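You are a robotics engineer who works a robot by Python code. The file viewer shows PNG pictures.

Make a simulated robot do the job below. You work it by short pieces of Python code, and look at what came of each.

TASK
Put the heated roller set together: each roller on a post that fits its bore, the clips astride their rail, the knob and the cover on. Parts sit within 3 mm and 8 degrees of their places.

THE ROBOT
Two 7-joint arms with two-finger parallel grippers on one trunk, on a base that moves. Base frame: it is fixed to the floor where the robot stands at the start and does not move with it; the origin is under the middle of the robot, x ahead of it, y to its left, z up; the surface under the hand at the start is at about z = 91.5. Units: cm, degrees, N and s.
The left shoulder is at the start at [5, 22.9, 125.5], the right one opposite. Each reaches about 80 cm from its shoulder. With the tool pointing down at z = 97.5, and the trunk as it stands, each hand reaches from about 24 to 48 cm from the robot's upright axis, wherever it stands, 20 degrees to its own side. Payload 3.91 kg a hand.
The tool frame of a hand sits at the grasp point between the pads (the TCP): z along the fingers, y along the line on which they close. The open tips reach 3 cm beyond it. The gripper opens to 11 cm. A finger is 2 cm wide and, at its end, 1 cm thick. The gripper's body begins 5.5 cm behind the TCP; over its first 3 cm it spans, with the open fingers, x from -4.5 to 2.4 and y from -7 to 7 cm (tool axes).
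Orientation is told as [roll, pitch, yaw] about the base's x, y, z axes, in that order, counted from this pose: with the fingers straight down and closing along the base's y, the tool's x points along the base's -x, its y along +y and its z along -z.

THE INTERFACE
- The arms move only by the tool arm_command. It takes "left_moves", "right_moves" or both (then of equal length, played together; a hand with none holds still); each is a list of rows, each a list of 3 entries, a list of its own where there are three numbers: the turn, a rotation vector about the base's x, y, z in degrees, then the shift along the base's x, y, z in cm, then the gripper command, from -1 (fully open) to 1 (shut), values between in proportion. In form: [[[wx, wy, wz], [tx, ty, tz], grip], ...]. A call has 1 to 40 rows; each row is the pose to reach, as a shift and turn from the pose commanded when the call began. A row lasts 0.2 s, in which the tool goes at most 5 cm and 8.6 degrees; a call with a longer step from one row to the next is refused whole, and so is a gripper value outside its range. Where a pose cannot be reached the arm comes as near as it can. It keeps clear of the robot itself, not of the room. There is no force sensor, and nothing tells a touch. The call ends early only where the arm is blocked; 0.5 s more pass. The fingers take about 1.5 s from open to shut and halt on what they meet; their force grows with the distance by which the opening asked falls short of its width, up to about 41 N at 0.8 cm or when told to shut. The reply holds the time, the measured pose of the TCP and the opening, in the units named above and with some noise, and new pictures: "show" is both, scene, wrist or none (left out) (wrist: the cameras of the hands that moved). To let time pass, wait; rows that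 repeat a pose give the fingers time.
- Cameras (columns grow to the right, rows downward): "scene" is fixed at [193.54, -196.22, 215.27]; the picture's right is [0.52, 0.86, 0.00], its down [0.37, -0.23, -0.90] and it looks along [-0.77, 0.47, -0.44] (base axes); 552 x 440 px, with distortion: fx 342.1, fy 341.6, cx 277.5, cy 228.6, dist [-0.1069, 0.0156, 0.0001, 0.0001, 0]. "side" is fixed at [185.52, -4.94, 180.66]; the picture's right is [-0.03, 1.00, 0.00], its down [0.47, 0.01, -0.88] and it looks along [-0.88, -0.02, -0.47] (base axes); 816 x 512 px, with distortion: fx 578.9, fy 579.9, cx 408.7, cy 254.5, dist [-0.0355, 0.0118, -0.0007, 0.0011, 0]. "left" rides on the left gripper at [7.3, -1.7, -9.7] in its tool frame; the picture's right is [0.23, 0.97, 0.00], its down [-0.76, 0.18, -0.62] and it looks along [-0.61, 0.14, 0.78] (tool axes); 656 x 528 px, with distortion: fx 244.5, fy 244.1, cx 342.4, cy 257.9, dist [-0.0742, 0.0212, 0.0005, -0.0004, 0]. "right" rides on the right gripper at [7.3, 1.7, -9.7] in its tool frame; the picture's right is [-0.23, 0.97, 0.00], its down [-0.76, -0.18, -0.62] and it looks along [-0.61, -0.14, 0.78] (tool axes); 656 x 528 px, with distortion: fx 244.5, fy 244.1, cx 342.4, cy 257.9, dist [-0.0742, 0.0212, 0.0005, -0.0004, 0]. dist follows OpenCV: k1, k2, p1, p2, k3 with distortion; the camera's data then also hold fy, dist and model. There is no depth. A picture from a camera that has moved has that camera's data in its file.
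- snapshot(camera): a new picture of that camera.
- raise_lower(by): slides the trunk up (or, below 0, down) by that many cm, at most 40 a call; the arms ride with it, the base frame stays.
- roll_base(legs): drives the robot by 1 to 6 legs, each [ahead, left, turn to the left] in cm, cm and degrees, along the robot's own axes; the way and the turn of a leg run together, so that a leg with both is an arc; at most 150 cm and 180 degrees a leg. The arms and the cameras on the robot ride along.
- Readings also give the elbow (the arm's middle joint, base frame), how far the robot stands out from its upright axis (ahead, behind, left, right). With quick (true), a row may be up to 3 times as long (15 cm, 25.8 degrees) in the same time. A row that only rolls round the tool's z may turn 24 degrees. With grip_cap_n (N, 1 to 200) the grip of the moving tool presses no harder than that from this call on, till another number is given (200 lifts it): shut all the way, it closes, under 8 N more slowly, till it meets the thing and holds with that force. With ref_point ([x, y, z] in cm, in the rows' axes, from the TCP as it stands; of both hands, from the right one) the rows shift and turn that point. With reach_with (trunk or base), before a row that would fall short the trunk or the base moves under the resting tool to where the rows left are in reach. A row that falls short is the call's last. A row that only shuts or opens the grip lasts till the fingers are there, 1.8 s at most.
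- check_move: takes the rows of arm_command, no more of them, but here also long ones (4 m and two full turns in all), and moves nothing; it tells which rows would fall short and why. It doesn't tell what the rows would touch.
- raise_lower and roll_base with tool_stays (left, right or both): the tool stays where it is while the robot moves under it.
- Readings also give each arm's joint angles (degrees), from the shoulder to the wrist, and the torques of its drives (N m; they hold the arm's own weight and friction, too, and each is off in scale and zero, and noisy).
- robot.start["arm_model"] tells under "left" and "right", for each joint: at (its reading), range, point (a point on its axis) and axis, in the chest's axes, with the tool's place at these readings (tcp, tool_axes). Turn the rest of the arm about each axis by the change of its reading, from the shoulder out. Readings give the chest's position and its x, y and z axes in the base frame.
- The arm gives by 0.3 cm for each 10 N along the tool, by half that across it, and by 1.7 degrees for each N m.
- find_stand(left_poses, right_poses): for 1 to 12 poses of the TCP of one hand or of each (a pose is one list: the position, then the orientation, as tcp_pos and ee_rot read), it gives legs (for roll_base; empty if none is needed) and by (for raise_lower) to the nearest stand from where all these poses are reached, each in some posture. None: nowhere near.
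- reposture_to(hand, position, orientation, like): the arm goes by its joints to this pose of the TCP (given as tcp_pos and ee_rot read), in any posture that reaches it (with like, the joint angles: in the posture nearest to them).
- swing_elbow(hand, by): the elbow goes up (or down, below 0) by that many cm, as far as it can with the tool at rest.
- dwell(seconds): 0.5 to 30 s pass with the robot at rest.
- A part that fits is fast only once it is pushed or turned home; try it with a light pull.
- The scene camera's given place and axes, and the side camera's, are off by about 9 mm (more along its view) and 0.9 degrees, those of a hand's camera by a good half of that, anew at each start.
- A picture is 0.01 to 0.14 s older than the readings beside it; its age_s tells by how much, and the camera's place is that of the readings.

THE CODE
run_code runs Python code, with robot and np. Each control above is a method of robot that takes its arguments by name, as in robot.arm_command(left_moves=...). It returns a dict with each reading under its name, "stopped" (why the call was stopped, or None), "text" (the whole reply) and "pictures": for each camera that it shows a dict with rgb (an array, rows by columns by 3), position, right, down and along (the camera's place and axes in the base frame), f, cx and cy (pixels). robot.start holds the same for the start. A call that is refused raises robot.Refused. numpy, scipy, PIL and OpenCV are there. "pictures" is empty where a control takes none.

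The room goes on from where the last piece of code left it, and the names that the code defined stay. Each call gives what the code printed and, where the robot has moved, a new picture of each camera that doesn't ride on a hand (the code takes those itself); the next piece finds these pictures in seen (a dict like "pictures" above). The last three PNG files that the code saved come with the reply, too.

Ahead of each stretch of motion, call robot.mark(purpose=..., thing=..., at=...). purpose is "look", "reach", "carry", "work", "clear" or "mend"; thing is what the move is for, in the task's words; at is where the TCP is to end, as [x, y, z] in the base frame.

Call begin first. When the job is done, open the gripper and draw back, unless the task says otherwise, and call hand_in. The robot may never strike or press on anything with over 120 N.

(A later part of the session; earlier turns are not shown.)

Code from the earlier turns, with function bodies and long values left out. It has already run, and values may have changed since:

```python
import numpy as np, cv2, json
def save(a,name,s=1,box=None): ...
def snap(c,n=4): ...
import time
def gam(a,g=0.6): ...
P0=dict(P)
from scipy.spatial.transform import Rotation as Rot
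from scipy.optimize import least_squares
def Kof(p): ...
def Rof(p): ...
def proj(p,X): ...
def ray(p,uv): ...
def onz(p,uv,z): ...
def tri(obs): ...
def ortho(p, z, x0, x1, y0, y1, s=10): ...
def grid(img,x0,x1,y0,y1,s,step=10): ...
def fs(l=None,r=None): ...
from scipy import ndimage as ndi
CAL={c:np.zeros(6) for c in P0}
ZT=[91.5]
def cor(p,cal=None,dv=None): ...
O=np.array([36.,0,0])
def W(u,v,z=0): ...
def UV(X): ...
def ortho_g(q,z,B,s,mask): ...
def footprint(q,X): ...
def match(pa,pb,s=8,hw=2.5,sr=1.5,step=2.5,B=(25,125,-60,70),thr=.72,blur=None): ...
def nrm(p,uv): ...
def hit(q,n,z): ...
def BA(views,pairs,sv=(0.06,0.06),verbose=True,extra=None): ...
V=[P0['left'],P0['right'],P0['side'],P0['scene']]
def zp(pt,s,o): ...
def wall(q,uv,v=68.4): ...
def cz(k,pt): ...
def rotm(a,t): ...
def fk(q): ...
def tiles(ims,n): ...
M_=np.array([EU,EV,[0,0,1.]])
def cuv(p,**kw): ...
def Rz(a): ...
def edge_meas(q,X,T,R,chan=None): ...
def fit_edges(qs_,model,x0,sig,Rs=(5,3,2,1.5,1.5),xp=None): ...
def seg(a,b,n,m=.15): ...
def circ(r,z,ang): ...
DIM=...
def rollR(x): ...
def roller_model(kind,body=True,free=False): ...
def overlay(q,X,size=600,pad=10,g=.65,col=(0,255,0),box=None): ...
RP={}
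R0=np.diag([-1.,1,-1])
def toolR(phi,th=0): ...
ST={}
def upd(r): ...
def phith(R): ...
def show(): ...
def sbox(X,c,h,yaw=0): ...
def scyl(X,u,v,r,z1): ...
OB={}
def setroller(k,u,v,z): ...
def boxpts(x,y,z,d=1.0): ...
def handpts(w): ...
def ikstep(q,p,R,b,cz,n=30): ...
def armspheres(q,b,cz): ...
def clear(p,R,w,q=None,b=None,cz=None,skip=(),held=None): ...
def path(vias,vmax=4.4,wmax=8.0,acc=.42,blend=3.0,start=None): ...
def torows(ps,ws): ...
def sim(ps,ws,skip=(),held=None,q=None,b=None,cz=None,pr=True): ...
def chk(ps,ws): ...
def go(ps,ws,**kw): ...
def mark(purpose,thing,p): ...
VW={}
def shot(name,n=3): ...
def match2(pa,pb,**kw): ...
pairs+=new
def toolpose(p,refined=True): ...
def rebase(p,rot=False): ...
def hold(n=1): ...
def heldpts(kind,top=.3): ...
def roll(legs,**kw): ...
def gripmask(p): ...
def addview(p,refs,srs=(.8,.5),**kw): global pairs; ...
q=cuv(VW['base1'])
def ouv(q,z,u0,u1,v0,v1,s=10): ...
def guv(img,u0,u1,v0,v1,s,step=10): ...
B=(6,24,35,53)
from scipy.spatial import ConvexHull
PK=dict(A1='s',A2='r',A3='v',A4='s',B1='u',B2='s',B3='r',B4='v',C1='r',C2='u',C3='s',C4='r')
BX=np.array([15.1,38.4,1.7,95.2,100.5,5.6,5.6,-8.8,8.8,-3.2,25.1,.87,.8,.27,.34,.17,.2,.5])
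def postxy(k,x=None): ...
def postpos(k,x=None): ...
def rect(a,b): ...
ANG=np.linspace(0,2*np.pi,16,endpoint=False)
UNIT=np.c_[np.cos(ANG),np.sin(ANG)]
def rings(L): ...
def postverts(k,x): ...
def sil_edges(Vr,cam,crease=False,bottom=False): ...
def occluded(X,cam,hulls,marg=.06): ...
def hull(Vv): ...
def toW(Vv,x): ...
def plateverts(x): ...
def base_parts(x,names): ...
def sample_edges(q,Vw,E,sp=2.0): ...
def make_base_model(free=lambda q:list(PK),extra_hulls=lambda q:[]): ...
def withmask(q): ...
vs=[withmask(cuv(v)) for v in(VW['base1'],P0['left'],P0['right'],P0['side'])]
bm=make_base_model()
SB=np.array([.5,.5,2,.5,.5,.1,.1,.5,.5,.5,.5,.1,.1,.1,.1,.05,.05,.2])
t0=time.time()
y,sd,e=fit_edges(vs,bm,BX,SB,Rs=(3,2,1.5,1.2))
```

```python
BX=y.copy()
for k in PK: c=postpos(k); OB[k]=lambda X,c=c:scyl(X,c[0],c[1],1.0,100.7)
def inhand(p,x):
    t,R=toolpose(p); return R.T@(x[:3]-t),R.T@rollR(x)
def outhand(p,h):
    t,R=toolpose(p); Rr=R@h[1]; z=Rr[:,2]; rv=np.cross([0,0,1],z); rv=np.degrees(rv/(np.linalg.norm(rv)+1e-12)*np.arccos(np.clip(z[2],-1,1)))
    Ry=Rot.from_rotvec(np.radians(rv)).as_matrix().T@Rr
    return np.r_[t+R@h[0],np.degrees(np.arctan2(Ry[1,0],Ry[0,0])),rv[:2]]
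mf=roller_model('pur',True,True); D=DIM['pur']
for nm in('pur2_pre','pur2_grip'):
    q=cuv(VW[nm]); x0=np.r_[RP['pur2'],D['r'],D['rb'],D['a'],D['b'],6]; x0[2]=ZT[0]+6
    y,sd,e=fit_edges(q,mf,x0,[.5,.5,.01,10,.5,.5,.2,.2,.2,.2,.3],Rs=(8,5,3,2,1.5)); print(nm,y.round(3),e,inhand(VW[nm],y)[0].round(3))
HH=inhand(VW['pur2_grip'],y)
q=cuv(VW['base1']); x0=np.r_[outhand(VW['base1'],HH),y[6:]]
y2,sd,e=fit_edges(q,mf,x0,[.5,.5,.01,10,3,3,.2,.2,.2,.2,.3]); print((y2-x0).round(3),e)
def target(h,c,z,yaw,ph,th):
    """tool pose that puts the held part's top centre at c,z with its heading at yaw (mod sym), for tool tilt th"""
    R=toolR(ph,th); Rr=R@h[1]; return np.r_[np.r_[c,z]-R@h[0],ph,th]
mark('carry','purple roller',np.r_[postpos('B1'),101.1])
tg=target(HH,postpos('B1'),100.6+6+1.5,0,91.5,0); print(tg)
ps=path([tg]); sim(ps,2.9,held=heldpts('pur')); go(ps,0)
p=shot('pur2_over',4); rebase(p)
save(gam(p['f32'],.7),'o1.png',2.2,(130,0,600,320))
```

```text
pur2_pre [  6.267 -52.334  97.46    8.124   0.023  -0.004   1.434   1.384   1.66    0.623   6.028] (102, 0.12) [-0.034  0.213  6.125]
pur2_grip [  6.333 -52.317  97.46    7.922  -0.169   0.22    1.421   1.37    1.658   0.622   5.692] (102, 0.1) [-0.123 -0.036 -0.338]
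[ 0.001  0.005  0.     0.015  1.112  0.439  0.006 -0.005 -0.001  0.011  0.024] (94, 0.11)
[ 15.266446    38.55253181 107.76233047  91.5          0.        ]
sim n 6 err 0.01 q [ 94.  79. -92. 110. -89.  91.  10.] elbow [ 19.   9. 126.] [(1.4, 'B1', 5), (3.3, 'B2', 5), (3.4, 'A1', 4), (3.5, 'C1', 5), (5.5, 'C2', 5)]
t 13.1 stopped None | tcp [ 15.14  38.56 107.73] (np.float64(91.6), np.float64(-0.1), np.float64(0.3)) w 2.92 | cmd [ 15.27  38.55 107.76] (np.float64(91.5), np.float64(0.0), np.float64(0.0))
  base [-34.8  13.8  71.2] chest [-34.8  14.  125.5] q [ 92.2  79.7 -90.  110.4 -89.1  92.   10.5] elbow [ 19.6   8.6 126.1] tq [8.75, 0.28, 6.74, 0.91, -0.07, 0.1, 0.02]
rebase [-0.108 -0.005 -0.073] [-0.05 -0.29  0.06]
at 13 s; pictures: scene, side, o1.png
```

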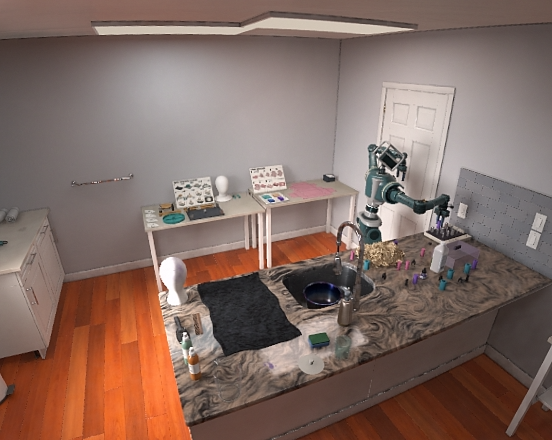

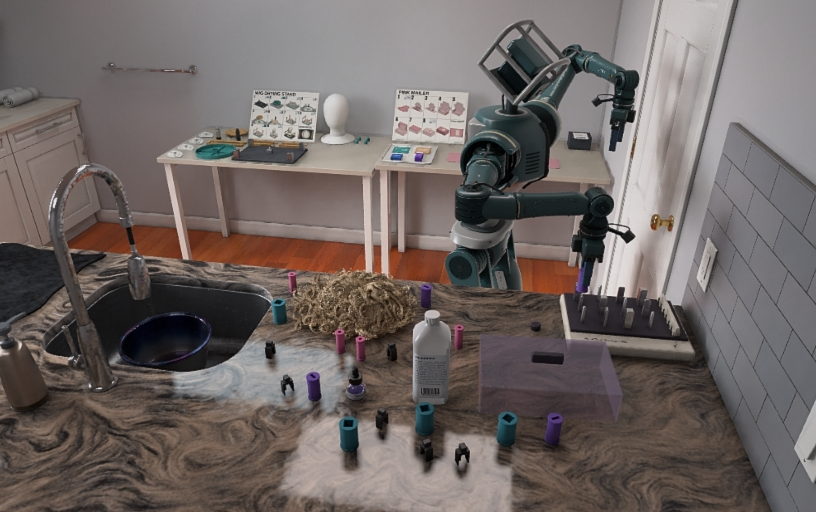

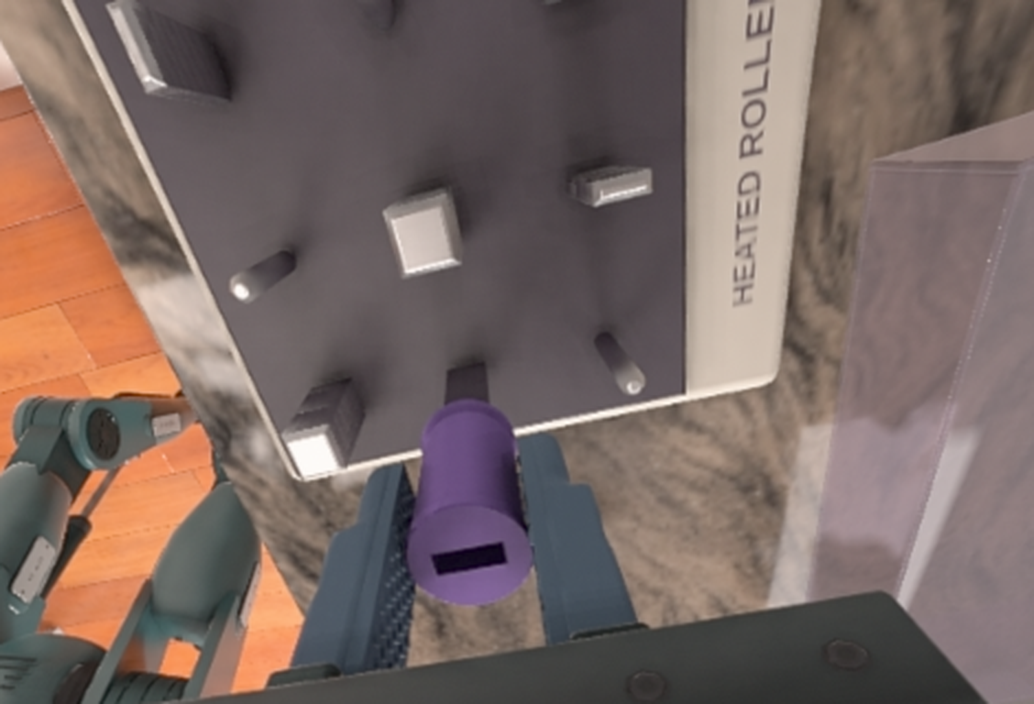

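```python
BX0=BX.copy()
def heldhull(p,h,kind):
    x=outhand(p,h); r=DIM[kind]['r']+.1; return hull(rings([(UNIT*r,-6.1),(UNIT*r,.1)]).reshape(-1,3)@rollR(x).T+x[:3])
PLACED={}
def placedhulls(pl):
    return [hull(rings([(UNIT*(DIM[k[:3]]['r']+.08)+postpos(ps_),95.3),(UNIT*(DIM[k[:3]]['r']+.08)+postpos(ps_),101.55)])) for ps_,k in pl.items()]
def base_meas(p,R,x=None):
    x=BX if x is None else x; q=withmask(cuv(p)); pl=p.get('placed',{})
    ex=placedhulls(pl)+([heldhull(p,*p['held'])] if 'held' in p else [])
    m=make_base_model(lambda q:[k for k in PK if k not in pl],lambda q:ex); xv=x.copy()
    X,T,w=m(xv,q,xv); mm,n,wt=edge_meas(q,X,T,R); return (lambda y:m(y,q,xv)[0]),mm,n,wt*w
def eres(e,w,c=.35): return w*np.sign(e)*c*np.sqrt(np.log1p((e/c)**2))/.7
def BA2(bviews,R=1.5,sv=(.07,.07),verbose=True):
    global BX
    views=V; cams=sorted(CAL); mov=[i for i,v in enumerate(views) if v['cam'] in('left','right')]
    pre=[(i,j,nrm(views[i],m[:,:2]),nrm(views[j],m[:,2:4]),m[:,4:].reshape(-1,2,2)) for i,j,m in pairs if len(m)]
    ms=[([k for k,v in enumerate(V) if v is p][0],)+base_meas(p,R) for p in bviews]; nb=len(BX); memo={}
    def unpack(x):
        cal={c:x[1+6*k:7+6*k] for k,c in enumerate(cams)}; o=1+6*len(cams)
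        return x[0],cal,{i:x[o+6*k:o+6*k+6] for k,i in enumerate(mov)},x[-nb:]
    def mem(key,fn):
        if key not in memo: memo[key]=fn()
        return memo[key]
    def f(x):
        if len(memo)>20000: memo.clear()
        z,cal,dv,bx=unpack(x); ks=[(i,cal[v['cam']].tobytes(),dv[i].tobytes() if i in dv else 0) for i,v in enumerate(views)]
        qs=[mem(ks[i],lambda:cor(v,cal[v['cam']],dv.get(i,np.zeros(6)))) for i,v in enumerate(views)]; rs=[]
        for i,j,na,nb_,L in pre:
            def g():
                e=np.einsum('nij,nj->ni',L,(hit(qs[i],na,z)-hit(qs[j],nb_,z))[:,:2]); n2=(e**2).sum(1,keepdims=True)+1e-12
                return (e*np.sqrt(2*np.log1p(n2/2)/n2)).ravel()*.8
            rs.append(mem((ks[i],ks[j],z),g))
        for i,fn,mm,n,w in ms:
            X=mem((i,bx.tobytes(),'X'),lambda:fn(bx)@M_+O)
            rs.append(mem((ks[i],bx.tobytes(),'e'),lambda:eres(((proj(qs[i],X)-mm)*n).sum(1),w)))
        rs.append([(z-91.5)/0.3]); rs.append((bx-BX0)/SB)
        for c in cams:
            k=(.35,.35) if c in('left','right') else (.7,.6); rs.append(np.r_[cal[c][:3]/k[0],cal[c][3:]/k[1]])
        for i in mov: rs.append(np.r_[dv[i][:3]/sv[0],dv[i][3:]/sv[1]])
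        return np.concatenate(rs)
    x0=np.concatenate([[ZT[0]]]+[CAL[c] for c in cams]+[views[i].get('dv',np.zeros(6)) for i in mov]+[BX])
    s=least_squares(f,x0,method='trf',x_scale=.1,max_nfev=15); z,cal,dv,bx=unpack(s.x); ZT[0]=z; CAL.update({c:cal[c].copy() for c in cams}); BX=bx.copy()
    for i in mov: views[i]['dv']=dv[i].copy()
    if verbose:
        zs,cs,_,bs=unpack(np.sqrt(np.diag(np.linalg.inv(s.jac.T@s.jac))))
        print('z %.3f+-%.3f'%(z,zs),'right',cal['right'].round(3),'+-',cs['right'].round(2)); print('BX',bx.round(3)); print('dv',np.array([dv[i] for i in mov])[-4:].round(2).tolist())
def addpairs(p,refs,sr=.6):
    global pairs
    if not any(v is p for v in V): V.append(p)
    i=[k for k,v in enumerate(V) if v is p][0]; pairs=[t for t in pairs if t[0]!=i]
    for j in refs:
        close=V[j]['position'][2]<128
        pairs.append((i,j,match2(p,V[j],sr=sr,**(dict(s=12,hw=1.3,step=1.3,blur=1.3,thr=.75) if close else dict(hw=1.8,step=1.6,blur=1.6,thr=.65)))))
    print('matches',[len(t[2]) for t in pairs if t[0]==i])
VW['base1']['held']=(HH,'pur'); p['held']=(HH,'pur')
addpairs(p,[6,0,2]); BV=[VW['base1'],P0['left'],P0['right'],P0['side'],p]
t0=time.time(); BA2(BV,4,verbose=False); BA2(BV,2,verbose=False); BA2(BV,1.3); print(time.time()-t0)
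q=cuv(p); fn,mm,n,w=base_meas(p,1.3)
y=RP['pur2'].copy()
for nm in('pur2_pre','pur2_grip'):
    x0=np.r_[RP['pur2'][:4],0,0,D['r'],D['rb'],D['a'],D['b'],6]; x0[2]=ZT[0]+6
    y,sd,e=fit_edges(cuv(VW[nm]),mf,x0,[.5,.5,.01,10,.1,.1,.2,.2,.2,.2,.3],Rs=(8,5,3,2,1.5)); print(nm,y.round(3),e)
HH=inhand(VW['pur2_grip'],y); x0=np.r_[outhand(p,HH),y[6:]]
y2,sd,e=fit_edges(q,mf,x0,[.5,.5,.01,10,3,3,.001,.001,.001,.001,.001]); print('slip',(y2-x0)[:6].round(3),e)
print('roller',x0[:6].round(3),'bottom',(x0[:3]+rollR(x0)@[0,0,-6]).round(3),'post',postpos('B1').round(3),BX[2].round(2))
save(overlay(q,np.vstack([fn(BX)[w>.2],mf(x0,q,x0)[0]]),900,box=(340,150,140)),'o1.png')
```

```text
matches [67, 33, 38]
z 91.467+-0.165 right [ 0.031  0.271 -0.17  -0.301 -0.034 -0.051] +- [0.07 0.12 0.14 0.07 0.06 0.06]
BX [ 15.235  38.49    1.46   95.361 100.605   5.592   5.584  -8.958   8.959  -3.094  25.468   0.9     0.796   0.282   0.401   0.153   0.273   0.53 ]
dv [[0.01, -0.04, -0.02, -0.01, -0.0, 0.01], [0.01, 0.04, 0.01, 0.01, -0.0, -0.01], [-0.08, -0.02, 0.02, -0.01, 0.02, -0.03], [0.04, -0.02, 0.06, -0.02, 0.01, 0.05]]
4.154634237289429
pur2_pre [  6.314 -52.327  97.467   8.192   0.002   0.001   1.437   1.387   1.665   0.624   6.041] (102, 0.12)
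pur2_grip [  6.376 -52.322  97.467   8.112  -0.005   0.05    1.428   1.375   1.666   0.626   5.674] (102, 0.12)
slip [ 0.005  0.006  0.001 -0.187  1.343  0.023] (99, 0.19)
roller [ 15.224  38.39  108.096   1.632  -0.087  -0.19 ] bottom [ 15.244  38.381 102.096] post [15.235 38.49 ] 1.46
at 13 s; pictures: o1.png
```

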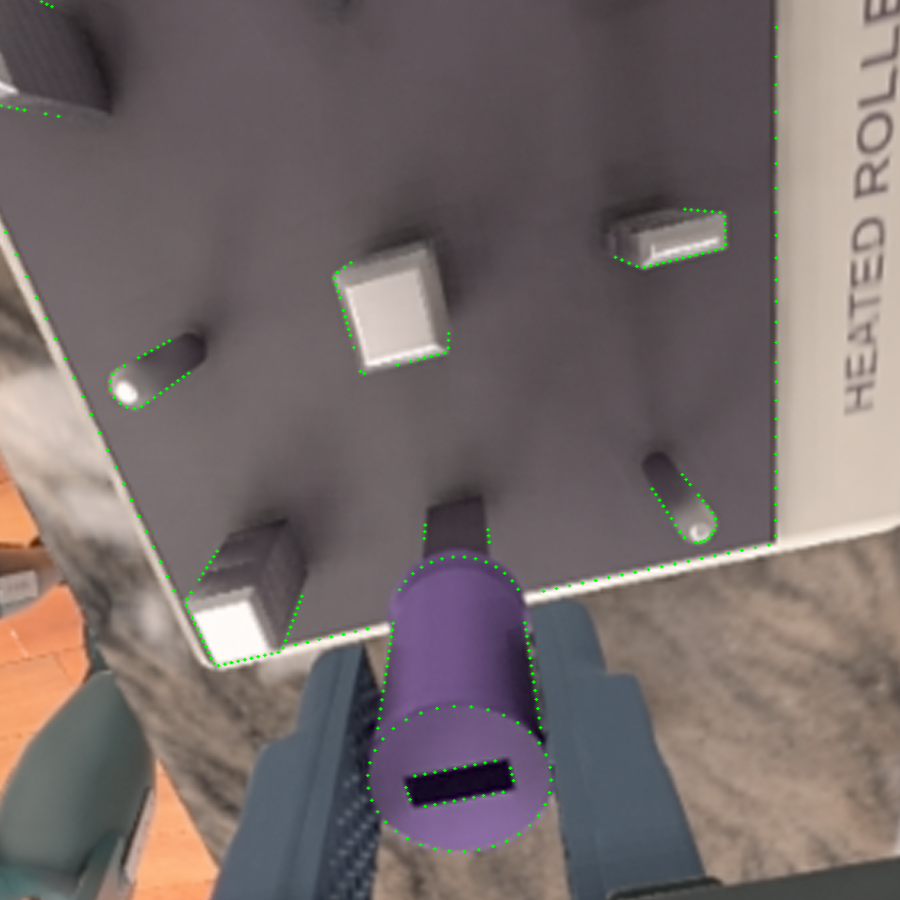

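```python
HH0=HH
y[10]=6.0
rebase(p)
xb=outhand(p,HH); bot=xb[:3]+rollR(xb)@[0,0,-6]; d=postpos('B1')-bot[:2]
c0=np.r_[ST['cp'],ST['ph'],ST['th']]; dyaw=BX[2]-xb[3]
def off(dz,f=1): return c0+[d[0]*f,d[1]*f,dz,dyaw*f,0]
ps=np.array([off(-.5),off(-1.1),off(-1.5),off(-1.9),off(-2.3)])
go(ps,0)
p=shot('pur2_in',2); p['held']=(HH,'pur')
def localize(p,Rs=(4,2,1.3),sv=(.12,.1),pr=True):
    p.setdefault('dv',np.zeros(6))
    for R in Rs:
        fn,mm,n,w=base_meas(p,R); X=fn(BX)@M_+O
        s=least_squares(lambda dv:np.r_[eres(((proj(cor(p,dv=dv),X)-mm)*n).sum(1),w,max(.35,.2*R)),dv[:3]/sv[0],dv[3:]/sv[1]],p['dv'],x_scale=.1); p['dv']=s.x
    e=((proj(cor(p),X)-mm)*n).sum(1)[w>.3]; sd=np.sqrt(np.diag(np.linalg.inv(s.jac.T@s.jac)))
    if pr: print('loc',s.x.round(3),'sd',sd[:3].round(3),len(e),np.median(abs(e)).round(2))
    return fn(BX)[w>.2]
XL=localize(p); q=cuv(p); x0=outhand(p,HH); m=roller_model('pur'); DIM['pur'].update(r=1.43,rb=1.378,a=1.666,b=.625)
y2,sd,e=fit_edges(q,m,x0,[.5,.5,.5,10,3,3]); print('slip',(y2-x0).round(3),e,'bottom',(y2[:3]+rollR(y2)@[0,0,-6]).round(3),'post',postpos('B1').round(3))
save(overlay(q,m(x0,q,x0)[0],600,30),'o1.png')
```

```text
rebase [ 0.051 -0.022  0.062] [-0.07 -0.28  0.12]
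t 14.4 stopped None | tcp [ 15.02  38.6  105.45] (np.float64(91.1), np.float64(0.3), np.float64(0.5)) w 2.92 | cmd [ 15.2   38.63 105.45] (np.float64(91.33), np.float64(0.0), np.float64(0.0))
  base [-34.8  13.8  71.2] chest [-34.8  14.  125.5] q [ 89.5  79.7 -91.2 110.7 -91.2  88.2  11. ] elbow [ 19.2   8.6 125.1] tq [7.15, 1.01, 5.57, 1.17, 0.36, 0.34, 0.0]
loc [ 0.055 -0.071  0.046 -0.035 -0.028  0.035] sd [0.023 0.023 0.014] 267 0.16
slip [-0.002 -0.02  -0.033 -0.215  0.159  0.113] (99, 0.14) bottom [15.194 38.511 99.79 ] post [15.235 38.49 ]
at 14 s; pictures: scene, side, o1.png
```

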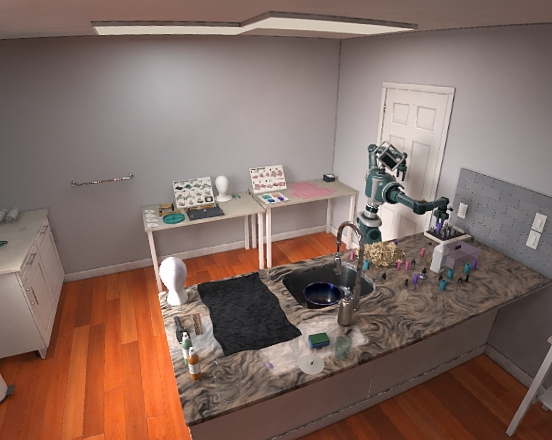

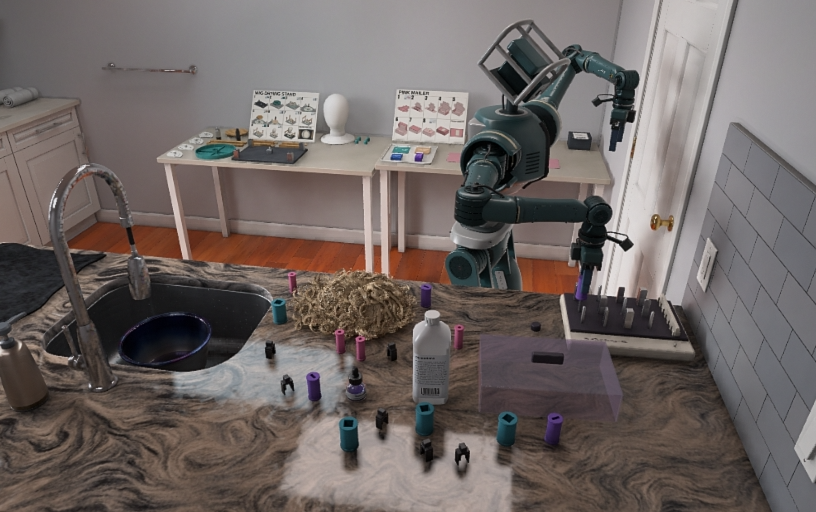

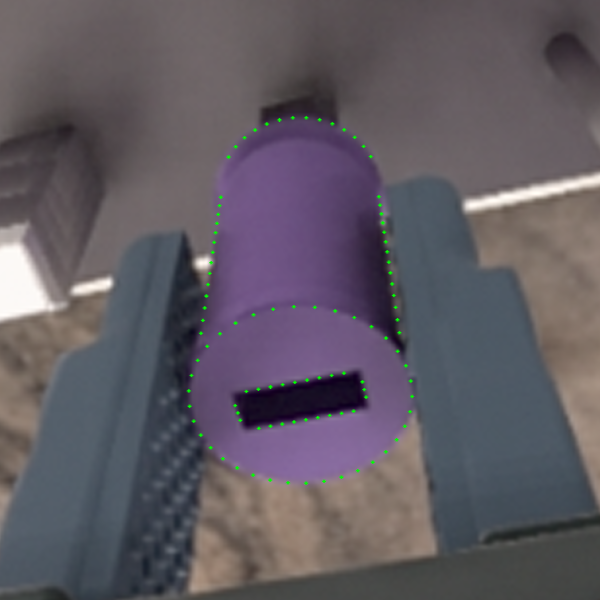

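```python
rebase(p); c0=np.r_[ST['cp'],ST['ph'],ST['th']]; print(x0.round(3))
d=postpos('B1')-x0[:2]; dz=BX[3]+6-x0[2]-.15
ps=path([c0+[d[0]*.7,d[1]*.7,dz,0,0]],vmax=1.2); go(ps,0)
p=shot('pur2_home',2); p['held']=(HH,'pur'); XL=localize(p); q=cuv(p); x0=outhand(p,HH)
y2,sd,e=fit_edges(q,m,x0,[.5,.5,.5,10,3,3]); print('slip',(y2-x0).round(3),e,'top',y2.round(3),'post',postpos('B1').round(3))
save(overlay(q,m(x0,q,x0)[0],600,30),'o1.png')
```

```text
rebase [-0.046 -0.008  0.028] [ 0.27 -0.47  0.01]
[ 15.167  38.488 105.823   1.357   0.254  -0.381]
!! t: 15.8
left_tcp_pos: [-6.61, 58.96, 124.33]
left_ee_rot: [0.0, -0.1, 63.6]
left_grip_width: 10.99
left_joint angles: [-8.0, 127.9, 31.1, 123.2, -48.1, 84.5, -135.5]
left_joint torques: [5.93, 5.59, 3.95, -3.38, -0.1, -0.11, -0.01]
left_elbow: [-34.4, 47.82, 145.02]
right_tcp_pos: [56.2, 36.31, 101.53]
right_ee_rot: [0.4, 0.2, -96.6]
right_grip_width: 2.92
right_joint angles: [84.5, 78.9, -93.3, 109.5, -94.3, 82.0, 11.0]
right_joint torques: [4.27, 0.51, 3.58, 1.23, 0.51, 0.07, 0.01]
right_elbow: [56.18, 6.55, 124.52]
right joints allow a turn about the tool's z of: [160.0, -180.0]
trunk travel left (down, up): [-47.4, 2.9]
robot x, y, heading: [3.38, 18.34, 63.5]
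stands out: [49.3, 29.5, 54.2, 59.0]
chest position: [3.16, 18.43, 125.4]
chest axes: [[0.4444, 0.8958, 0.0006], [-0.8958, 0.4444, -0.0006], [-0.0008, -0.0003, 1.0]]
t 15.8 stopped None | tcp [ 15.15  38.69 101.53] (np.float64(91.1), np.float64(0.2), np.float64(0.4)) w 2.92 | cmd [ 15.2   38.63 100.87] (np.float64(91.33), np.float64(0.0), np.float64(0.0))
  base [-34.8  13.8  71.2] chest [-35.   13.9 125.4] q [ 84.5  78.9 -93.3 109.5 -94.3  82.   11. ] elbow [ 19.1   9.2 124.5] tq [4.27, 0.51, 3.58, 1.23, 0.51, 0.07, 0.01]
loc [ 0.026 -0.124  0.084  0.031 -0.017  0.104] sd [0.018 0.015 0.01 ] 313 0.24
slip [ 0.001 -0.013 -0.027 -0.253  0.27   0.163] (89, 0.15) top [ 15.178  38.486 101.743   1.107   0.466  -0.155] post [15.235 38.49 ]
at 16 s; pictures: scene, side, o1.png
```

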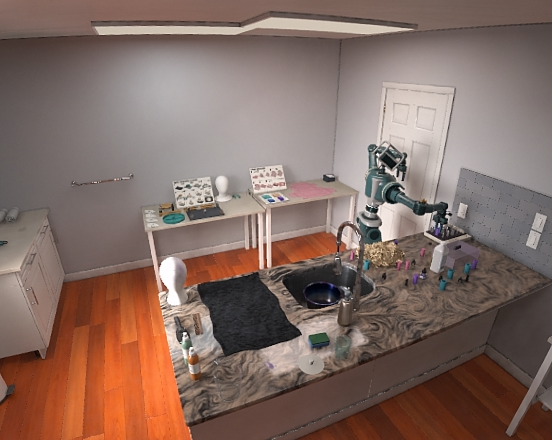

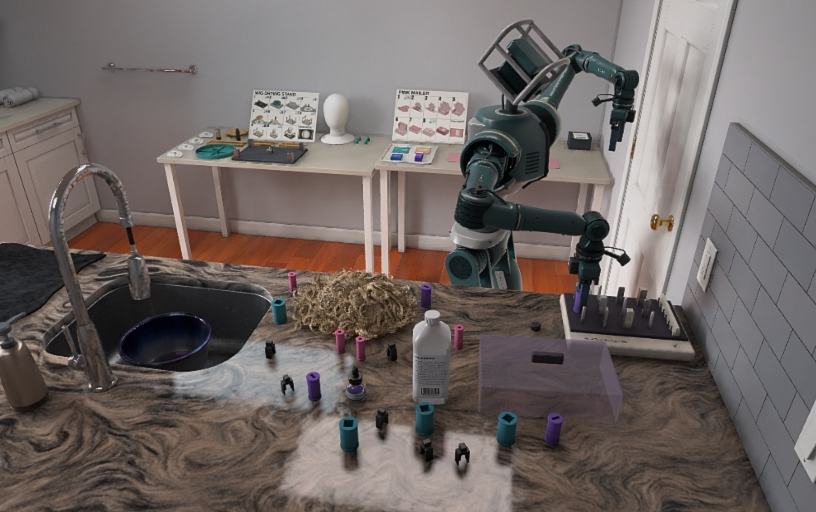

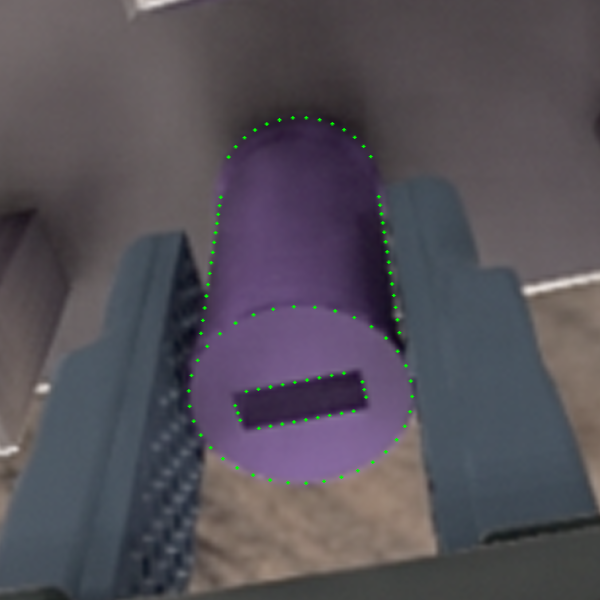

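```python
ims=[]
for nm,k in(('pur2_over','A3'),('pur2_over','B1'),('base1','C3'),('pur2_home','B2'),('pur2_in','A1'),('pur2_in','C1')):
    q=cuv(VW[nm]); pv=toW(postverts(k,BX),BX)[0]; Xs=[]
    for z in(95.36,95.76):
        o=pv.copy(); o[:,2]=z; Xs.append(np.vstack([seg(o[i],o[(i+1)%len(o)],6 if len(o)==4 else 1,0)[0] for i in range(len(o))]))
    c=proj(q,Xs[0]).mean(0); h=22; s=440/(2*h); A=np.array([[s,0,220-s*c[0]],[0,s,220-s*c[1]]])
    g=q['f32'].mean(2); im=cv2.warpAffine(g,A,(440,440),flags=cv2.INTER_CUBIC); lo,hi=np.percentile(im,[1,85]); im=np.dstack([np.clip((im-lo)/(hi-lo)*255,0,255).astype(np.uint8)]*3).copy()
    for X,col in zip(Xs,((0,255,0),(255,0,0))):
        for pt in proj(q,X)@A[:,:2].T+A[:,2]: cv2.circle(im,(int(pt[0]),int(pt[1])),2,col,-1)
    ims.append(im)
save(tiles(ims,3),'o1.png')
s_=snap('side',3); s_['cam']='side'; q=cuv(s_)
a=np.linspace(0,2*np.pi,24); X=np.vstack([circ(1.43,z,a)[0]+np.r_[postpos('B1'),0] for z in(95.36,)])
save(np.hstack([overlay(q,X,600,14,col=(0,255,0))]),'o2.png')
```

```text
at 16 s; pictures: o1.png, o2.png
```

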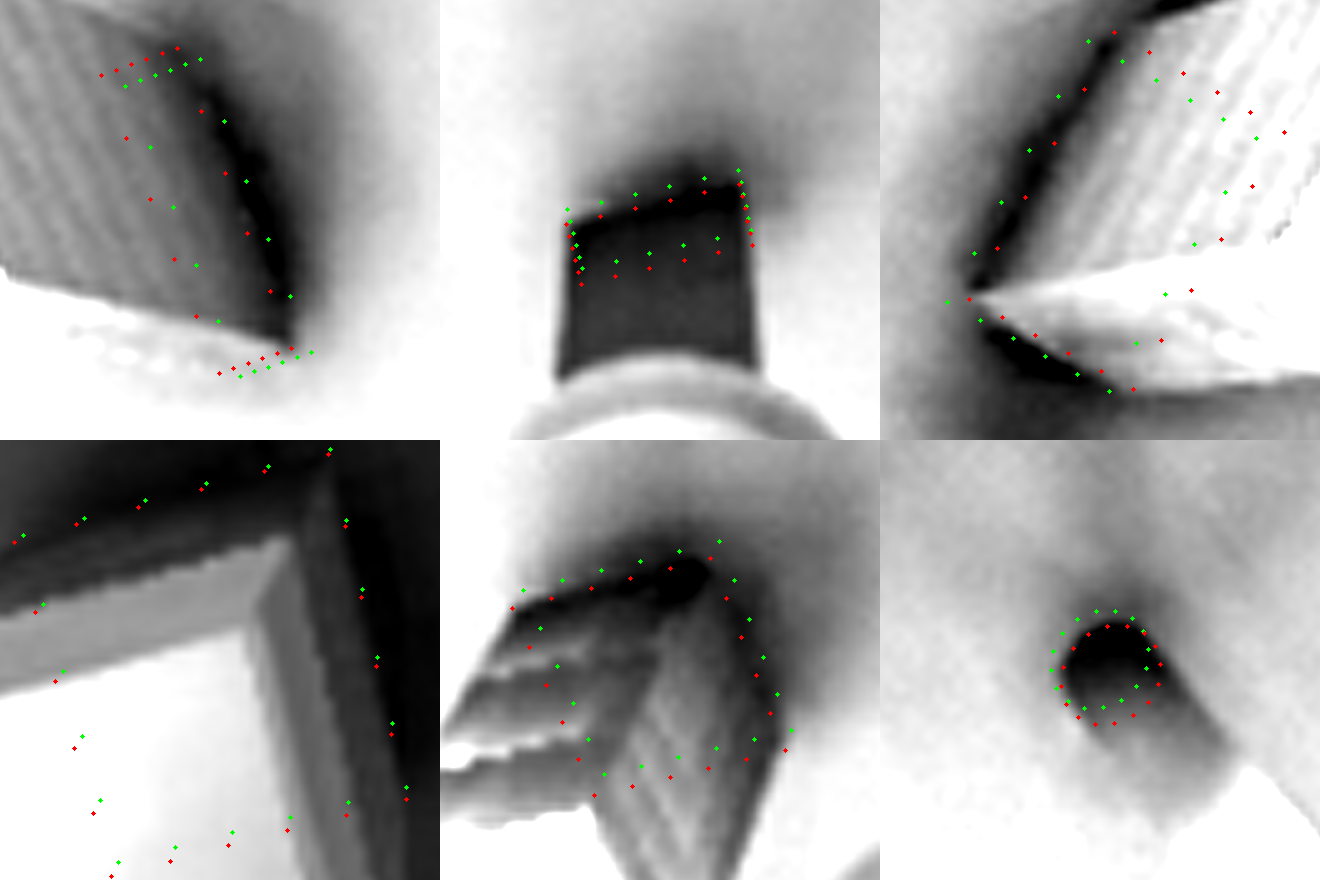

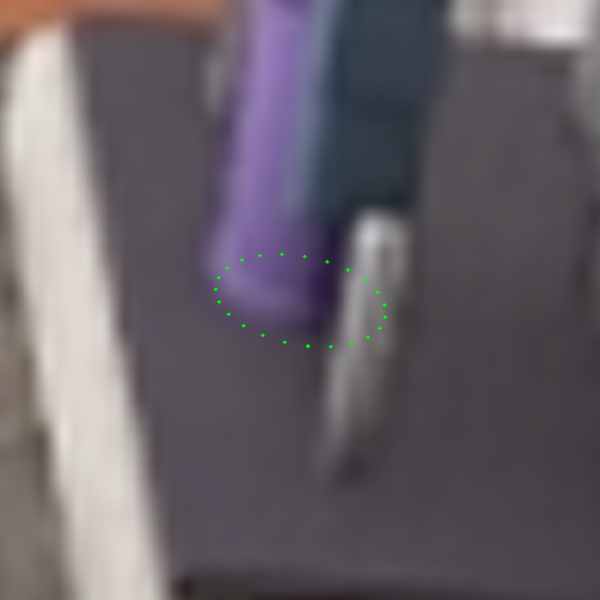

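```python
ZP=95.75
PLACED['B1']='pur2'; del OB['B1']; setroller('pur2',*postpos('B1'),ZP+6)
OB['base']=lambda X:sbox(X,[16.5,49.6,93],[12,15.8,2.75],1.5)
for k,v in VW.items(): t,R=toolpose(v,False); print(k,(R.T@(v['st']['p']-t)).round(2),Rot.from_matrix(v['st']['R']@R.T).as_rotvec(degrees=True).round(2))
def leg_to(b1,b0=None):
    b0=ST['b'] if b0 is None else b0; th=b1[2]-b0[2]; d=Rz(b0[2])[:2,:2].T@(np.array(b1[:2])-b0[:2])
    a=Rz(-th/2)[:2,:2]@d/np.sinc(np.radians(th)/2/np.pi); return [a[0],a[1],th]
def base_path(leg,b0=None,n=12):
    b0=ST['b'] if b0 is None else b0; out=[]
    for f in np.linspace(0,1,n):
        th=leg[2]*f; d=Rz(b0[2]+th/2)[:2,:2]@np.array(leg[:2])*f*np.sinc(np.radians(th)/2/np.pi); out.append(np.r_[b0[:2]+d,b0[2]+th])
    return np.array(out)
BODY=np.array([[13,-16],[11,-18.3],[-7,-18.3],[13,16],[11,18.3],[-7,18.3],[-29.5,-16],[-29.5,16]])
def ride(x,b0,b1):
    p=Rz(b1[2]-b0[2])[:2,:2]@(x[:2]-b0[:2])+b1[:2]; return np.r_[p,x[2],x[3]+b1[2]-b0[2],x[4]]
def simroll(b1,x,q,w,b0=None,held=None,skip=(),pr=True):
    b0=ST['b'] if b0 is None else b0; best={}; bu=-99; lv=-99
    for b in base_path(leg_to(b1,b0),b0):
        y=ride(x,b0,b); R2=Rz(b[2])[:2,:2]
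        bu=max(bu,(BODY@R2.T+b[:2])[:,0].max()); lv=max(lv,(R2@[9.4,46.7])[1]+b[1]+6.5,(R2@[32,26.7])[1]+b[1]+7.5)
        for k,d in clear(y[:3],toolR(y[3],y[4]),w,q,b,ST['c'][2],skip,held).items(): best[k]=min(best.get(k,99),round(d,1))
    if pr: print('roll: body u max %.1f left arm v max %.1f'%(bu,lv),'hand ends',y.round(1),sorted((v,k) for k,v in best.items())[:4])
    return y
c0=hold()[0]
b1=np.array([-27,10,35.])
p1=path([[c0[0],c0[1],108,c0[3],0],[c0[0]+1,c0[1]-4,112,c0[3]-6,0]]); q,_,_=sim(p1,4.4,skip=('pur2',))
y=simroll(b1,p1[-1],q,4.4)
x=RP['pink4']
p2=path([[18,-30,110,5,0],[x[0],x[1],103.5,-10,0]],start=y,blend=8); q,_,_=sim(p2,5,q=q,b=b1)
c=postpos('C1')
p3=path([[x[0],x[1],108,-10,0],[25,-22,112,15,0],[27,15,112,60,0],[c[0],c[1],107.8,90,0]],start=np.r_[x[:2],97.2,-10,0],blend=[5,15,15]); q,_,_=sim(p3,2.4,q=q,b=b1,held=heldpts('pin'),skip=('pink4',))
x=RP['teal1']
p4=path([[c[0],c[1],108,90,0],[27,15,110,60,0],[30,-25,110,10,0],[x[0],x[1],103.5,-10,0]],start=np.r_[c,101.3,90,0],blend=[3,15,10]); q,_,_=sim(p4,6,q=q,b=b1,skip=('pink4','C1'))
```

```text
pur2_pre [-0.05 -0.1  -0.1 ] [ 0.1  -0.18  0.  ]
pur2_grip [ 0.07  0.01 -0.08] [ 0.   -0.06 -0.01]
base1 [ 0.1  -0.14 -0.02] [ 0.    0.09 -0.14]
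pur2_over [ 0.01 -0.02 -0.04] [-0.04 -0.02  0.04]
pur2_in [-0.09 -0.06 -0.02] [ 0.01 -0.05 -0.21]
pur2_home [-0.06  0.05 -0.18] [ 0.03  0.   -0.14]
sim n 5 err 0.0 q [ 96.  86. -85. 114. -85.  99.  14.] elbow [ 19.   5. 126.] [(1.4, 'A1', 0), (1.4, 'C1', 0), (3.7, 'base', 0), (3.9, 'A2', 0), (3.9, 'B2', 0)]
roll: body u max -7.2 left arm v max 61.8 hand ends [ 26.4  -3.3 112.   49.1   0. ] [(7.4, 'pur2'), (8.7, 'C1'), (8.7, 'wig'), (8.9, 'A1')]
sim n 12 err 0.0 q [ 97. 142. -95. 100. -96.  91.   3.] elbow [-17. -36. 122.] [(1.2, 'wig', 8), (3.2, 'pink4', 11), (9.0, 'table', 11), (11.2, 'teal1', 8), (13.7, 'pur1', 1)]
sim n 24 err 0.0 q [ 90.  11. -87.  63. -91.  93.  -2.] elbow [ 18.   9. 126.] [(1.4, 'C1', 23), (1.5, 'wig', 5), (1.7, 'table', 0), (3.0, 'pur2', 23), (3.6, 'C2', 23)]
sim n 22 err 0.0 q [ 90. 115. -95.  75. -88.  85.   6.] elbow [ -2. -36. 125.] [(0.2, 'pur2', 0), (1.4, 'wig', 18), (3.2, 'teal1', 21), (3.7, 'B2', 0), (4.3, 'C2', 0)]
at 16 s; pictures: none, as the robot has not moved
```

```python
TC=np.array([7.3,1.71,-9.67])
def shot(name,n=3):
    p=snap('right',n); p['cam']='right'; p['st']={k:(v.copy() if hasattr(v,'copy') else v) for k,v in ST.items()}; p['placed']=dict(PLACED)
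    t,R=toolpose(p,False); p['position']=p['position']+M_.T@(ST['p']-t)/2; VW[name]=p; return p
def rebase(p,pr=False):
    t,R=toolpose(p)
    if pr: print('rebase',(t-ST['cp']).round(2))
    ST['cp']=t.copy()
def rollto(b1,**kw): roll([leg_to(b1)],**kw)
mark('clear','purple roller',p1[-1])
go(np.vstack([hold(),p1]),4.4)
x=RP['pink4']; mark('reach','pink roller',[x[0],x[1],97.2])
b1=np.array([-26,8,30.]); y=simroll(b1,p1[-1],ST['q'],4.4)
rollto(b1)
ps=path([[16,-33,111,62,0],[x[0],x[1],103.5,70,0]],blend=8); q,e,best=sim(ps,4.8); t=chk(ps,4.8); print(t)
if 'every row' in t and min(v[0] for v in best.values())>1:
    go(ps,4.8); p=shot('pink4_pre'); save(gam(p['f32'],.7),'o1.png',1.5,(130,0,600,320))
```

```text
t 17.6 stopped None | tcp [ 16.03  34.64 112.06] (np.float64(85.3), np.float64(-0.0), np.float64(0.2)) w 4.4 | cmd [ 16.2   34.63 112.  ] (np.float64(85.33), np.float64(0.0), np.float64(0.0))
  base [-34.8  13.8  71.2] chest [-35.   14.  125.4] q [ 93.6  86.6 -83.  114.1 -85.6  99.6  13.9] elbow [ 18.9   5.  126. ] tq [7.21, -0.93, 6.4, 0.12, 0.08, 0.02, -0.05]
roll: body u max -6.7 left arm v max 61.4 hand ends [ 26.1  -9.9 112.   44.1   0. ] [(6.1, 'wig'), (7.4, 'pur2'), (8.7, 'C1'), (8.9, 'A1')]
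t 25.7 stopped stopped in leg 1: the robot was blocked; the commanded pose is now the measured one | tcp [ 26.15  -5.6  112.02] (np.float64(48.0), np.float64(-0.2), np.float64(0.0)) w 4.4 | cmd [ 26.15  -5.6  112.02] (np.float64(48.03), np.float64(0.0), np.float64(0.0))
  base [-27.    9.   34.1] chest [-26.9   9.  125.5] q [ 93.5  86.4 -83.1 114.1 -85.6  99.5  14. ] elbow [ 10.7 -30.9 125.9] tq [6.32, 0.07, 6.25, 0.25, 0.01, 0.06, 0.03]
t: 25.7
left_tcp_pos: [27.22, 50.48, 124.29]
left_ee_rot: [0.0, 0.0, 26.3]
left_grip_width: 10.99
left_joint angles: [-8.0, 127.9, 31.1, 123.2, -48.1, 84.5, -135.5]
left_joint torques: [6.02, 6.03, 4.01, -3.79, -0.04, -0.01, -0.02]
left_elbow: [-1.64, 58.59, 144.77]
right_tcp_pos: [61.16, -9.05, 112.02]
right_ee_rot: [0.0, -0.2, -139.7]
right_grip_width: 4.4
right_joint angles: [93.5, 86.4, -83.1, 114.1, -85.6, 99.5, 14.0]
right_joint torques: [6.32, 0.07, 6.25, 0.25, 0.01, 0.06, 0.03]
right_elbow: [42.49, -32.01, 125.89]
trunk travel left (down, up): [-47.4, 2.9]
robot x, y, heading: [10.49, 12.54, 26.4]
stands out: [46.0, 29.5, 54.1, 59.7]
chest position: [10.58, 12.47, 125.49]
chest axes: [[0.8964, 0.4433, 0.0], [-0.4433, 0.8964, 0.0], [0.0, 0.0, 1.0]]
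stopped in leg 1: the robot was blocked; the commanded pose is now the measured one
sim n 11 err 0.0 q [ 97. 141. -95. 102. -96.  90. -75.] elbow [-17. -37. 122.] [(3.2, 'pink4', 10), (3.6, 'wig', 7), (9.0, 'table', 10), (9.7, 'teal1', 9), (14.2, 'pur1', 0)]
every row is in reach
t 28.5 stopped None | tcp [ 12.85 -41.42 103.32] (np.float64(70.2), np.float64(0.0), np.float64(0.0)) w 4.81 | cmd [ 12.77 -41.72 103.5 ] (np.float64(70.0), np.float64(0.0), np.float64(0.0))
  base [-27.    9.   34.1] chest [-26.9   9.  125.9] q [ 94.6 140.8 -96.5 102.7 -94.3  87.2 -74. ] elbow [-16.9 -37.5 124.1] tq [-5.56, -0.58, 6.79, 0.67, 0.16, 0.05, 0.02]
at 28 s; pictures: scene, side, o1.png
```

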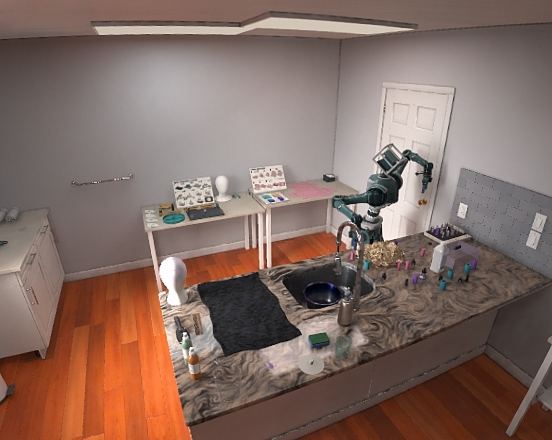

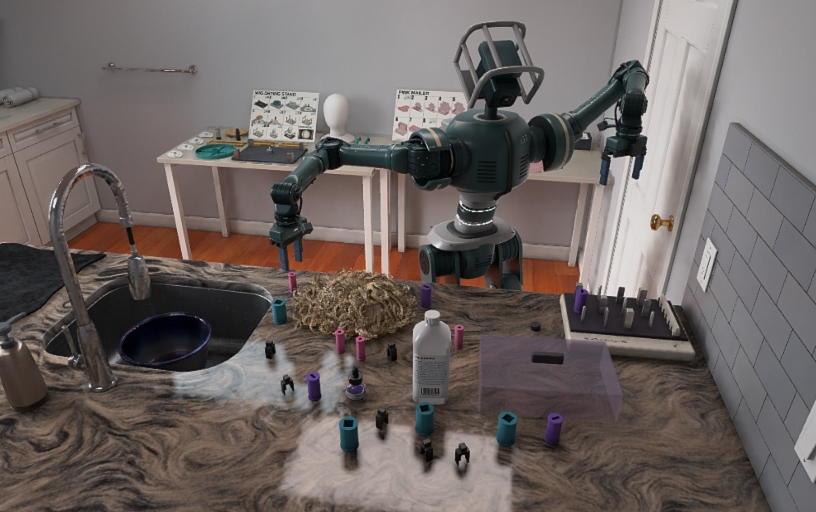

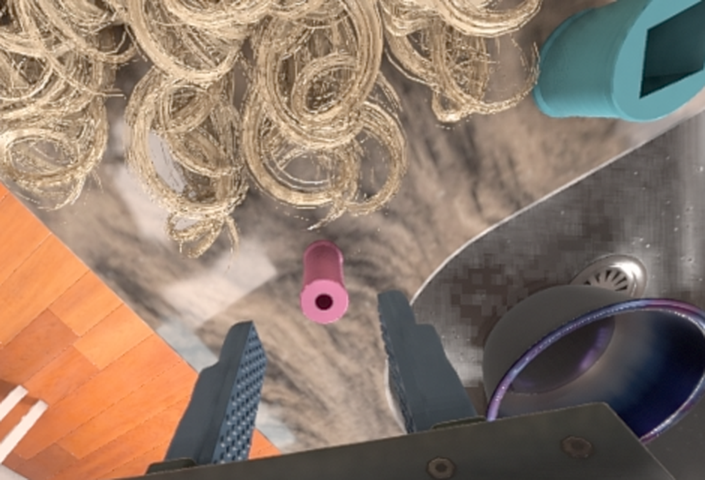

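```python
def wpose(x):
    return W(*x[:3]).round(2).tolist()+Rot.from_matrix(M_.T@toolR(x[3],x[4])@R0.T).as_euler('xyz',degrees=True).round(2).tolist()
def stand_for(xs,hand='right'):
    r=robot.find_stand(**{hand+'_poses':[wpose(x) for x in xs]}); legs=r.get('legs')
    if isinstance(legs,str): legs=eval(legs)
    if legs is None: return None
    b=ST['b'].copy()
    for l in legs: b=base_path(l,b)[-1]
    return np.r_[b,r.get('by')]
t0=time.time(); res=[]
for v in(-20,-8,5,18,30):
    for u in(50,54,57,60):
        s=stand_for([[u,v,98,0,0]]); res.append(s); print((u,v),None if s is None else s.round(1).tolist(),end=' | ')
    print()
print(time.time()-t0)
save(np.hstack([gam(VW['base1']['f32'],.6)[:400,:300],gam(VW['pur2_over']['f32'],.6)[:400,:300]]),'o1.png',2)
```

```text
(50, -20) [-29.0, -1.4, 64.1, -10.0] | (54, -20) None | (57, -20) None | (60, -20) None | 
(50, -8) [-29.0, -1.4, 64.1, -10.0] | (54, -8) None | (57, -8) None | (60, -8) None | 
(50, 5) [-29.0, -1.4, 64.1, -10.0] | (54, 5) None | (57, 5) None | (60, 5) None | 
(50, 18) [-29.2, 25.7, 64.1, -10.0] | (54, 18) None | (57, 18) None | (60, 18) None | 
(50, 30) [-29.2, 25.7, 64.1, -10.0] | (54, 30) None | (57, 30) None | (60, 30) None | 
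9.685370445251465
at 28 s; pictures: scene, side, o1.png
```

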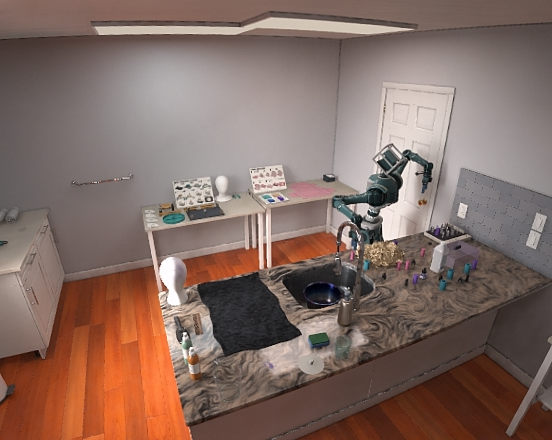

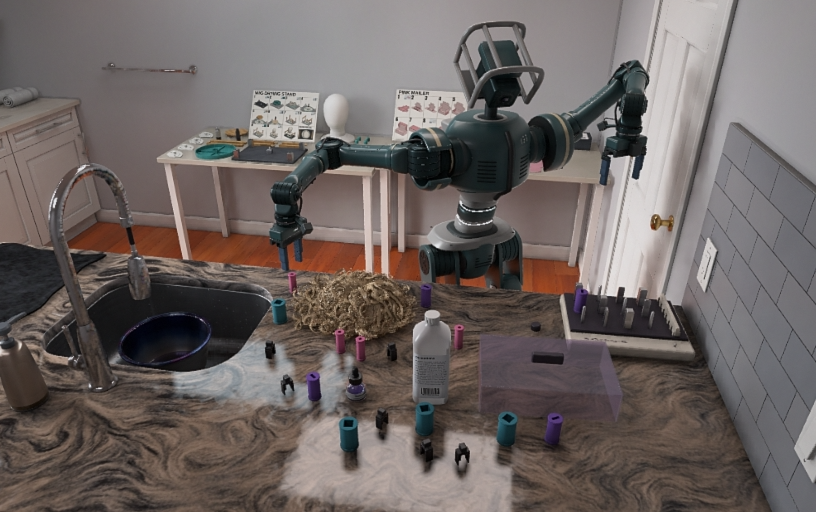

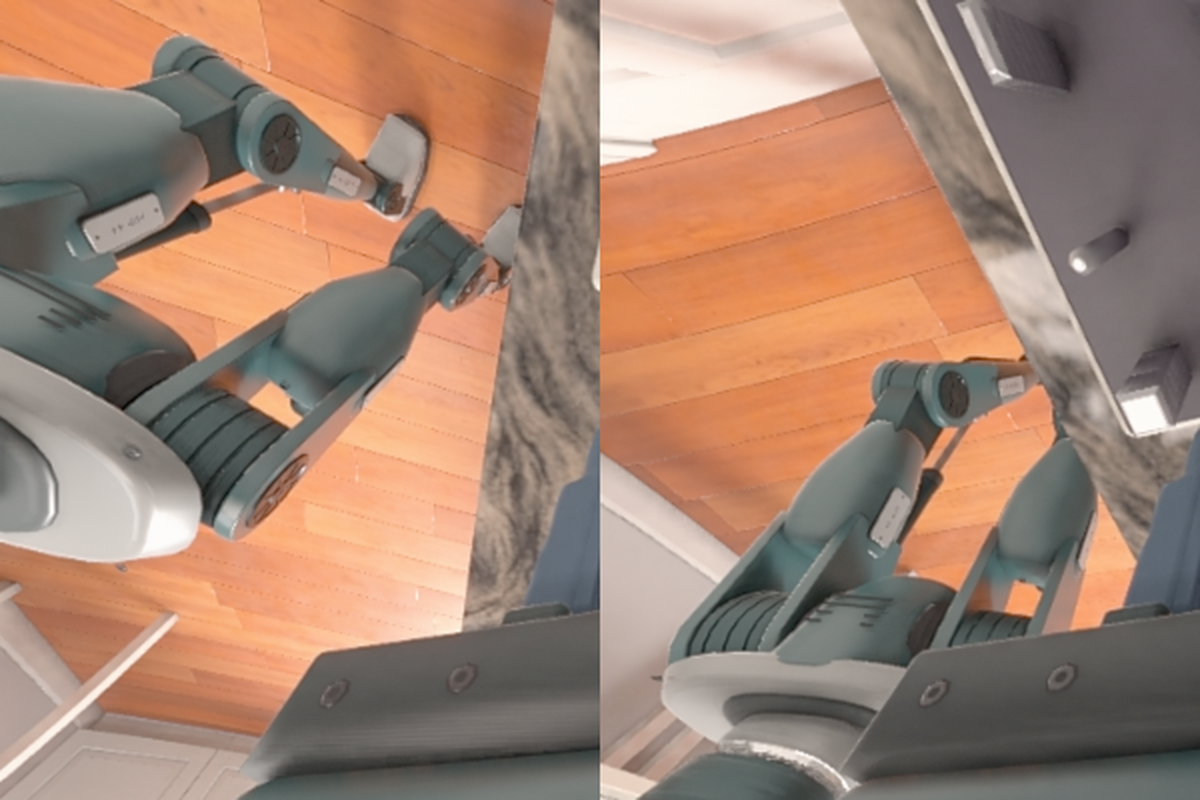

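```python
def texloc(p,refs,sv=(.055,.07),srs=(.6,.4),pr=True):
    p.setdefault('dv',np.zeros(6))
    for sr in srs:
        ms=[]
        for r_ in refs:
            close=r_['position'][2]<128
            m=match2(p,r_,sr=sr,**(dict(s=12,hw=1.3,step=1.1,blur=1.3,thr=.75) if close else dict(hw=1.6,step=1.4,blur=1.6,thr=.7)))
            if len(m): ms.append((nrm(p,m[:,:2]),hit(cor(r_),nrm(r_,m[:,2:4]),ZT[0]),m[:,4:].reshape(-1,2,2)))
        if not ms: print('texloc: no matches'); return
        n_,X,L=[np.concatenate(a) for a in zip(*ms)]
        def f(dv,raw=False):
            e=np.einsum('nij,nj->ni',L,(hit(cor(p,dv=dv),n_,ZT[0])-X)[:,:2]); n2=(e**2).sum(1,keepdims=True)+1e-12
            if raw: return np.median(n2**.5)
            return np.r_[(e*np.sqrt(2*np.log1p(n2/2)/n2)).ravel()*1.2,dv[:3]/sv[0],dv[3:]/sv[1]]
        s=least_squares(f,p['dv'],x_scale=.1); p['dv']=s.x
    if pr: print('tex',s.x[:3].round(2),'sd',np.sqrt(np.diag(np.linalg.inv(s.jac.T@s.jac)))[:3].round(2),len(X),f(s.x,True).round(2))
FAR=[P0['right'],P0['side']]
def measure_roller(p,k,free=False):
    kind=k[:3]; D=DIM[kind]; q=cuv(p); x0=np.r_[RP[k][:2],ZT[0]+6,RP[k][3],0,0]
    m=roller_model(kind,True,True); fs=.15 if free else .001
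    y,sd,e=fit_edges(q,m,np.r_[x0,D['r'],D['rb'],D['a'],D['b'],6],[.5,.5,.01 if free else .04,10 if kind!='pin' else .01,.1,.1,fs,fs,fs,fs,.3],Rs=(7,5,3,2,1.5))
    print(k,y[:4].round(3),y[6:].round(3),e); return y,overlay(q,m(y,q,y)[0],420,12)
def grasp(k,ph,th=0,dz=-.3,refs=None,free=False,cap=25):
    refs=FAR if refs is None else refs
    p=VW[k+'_pre']; texloc(p,refs); rebase(p); y,im1=measure_roller(p,k,free)
    if np.linalg.norm(y[:2]-RP[k][:2])>.6: print('far from expected'); save(im1,'o1.png'); return
    RP[k][:4]=y[:4]; w=2*DIM[k[:3]]['r']
    ps=path([[y[0],y[1],ZT[0]+6+dz,ph,th]],vmax=2.5); ws=np.linspace(ST['cw'],w+1.5,len(ps)); _,_,best=sim(ps,ws,skip=(k,))
    if min(v[0] for v in best.values())<.2: print('too close'); return
    go(np.vstack([ps,ps[-1]]),np.r_[ws,0],grip_cap_n=cap)
    g=shot(k+'_grip'); texloc(g,[p]+refs); y,im2=measure_roller(g,k,free); rebase(g)
    ST['H']=inhand(g,y); ST['k']=k; ST['y']=y; print('in hand',ST['H'][0].round(3)); save(np.hstack([im1,im2]),'o1.png'); del OB[k]
grasp('pink4',70,refs=FAR+[VW['pur2_pre']],free=True)
```

```text
code6:29: RuntimeWarning: overflow encountered in cast
  uv=proj(q,Wd).astype(np.float32); Yc=(Wd-q['position'])@Rof(q).T
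tex [0.   0.02 0.  ] sd [0.04 0.04 0.05] 8 0.57
pink4 [ 12.966 -41.767  97.467  -1.286] [1.126 0.955 0.834 0.76  5.966] (93, 0.23)
sim n 5 err 0.01 q [  99.  140. -107.   99.  -99.   80.  -75.] elbow [-16. -37. 122.] [(2.6, 'table', 4), (3.0, 'wig', 4), (8.1, 'teal1', 4), (22.2, 'pink3', 4), (22.8, 'c2', 4)]
t 30.9 stopped None | tcp [ 12.94 -41.86  97.23] (np.float64(69.9), np.float64(0.0), np.float64(0.1)) w 2.23 | cmd [ 12.97 -41.77  97.17] (np.float64(70.0), np.float64(0.0), np.float64(0.0))
  base [-27.    9.   34.1] chest [-26.9   9.  126. ] q [  98.2  139.7 -107.5   99.2  -98.3   79.   -74.6] elbow [-16.5 -37.5 122.1] tq [-4.7, -1.37, 6.78, 0.86, 0.05, 0.04, -0.03]
tex [ 0.01 -0.04 -0.03] sd [0.02 0.02 0.02] 59 1.89
pink4 [ 12.984 -41.708  97.467  -1.286] [1.071 1.031 0.847 0.76  5.689] (94, 0.16)
in hand [ 0.174  0.009 -0.202]
at 31 s; pictures: scene, side, o1.png
```

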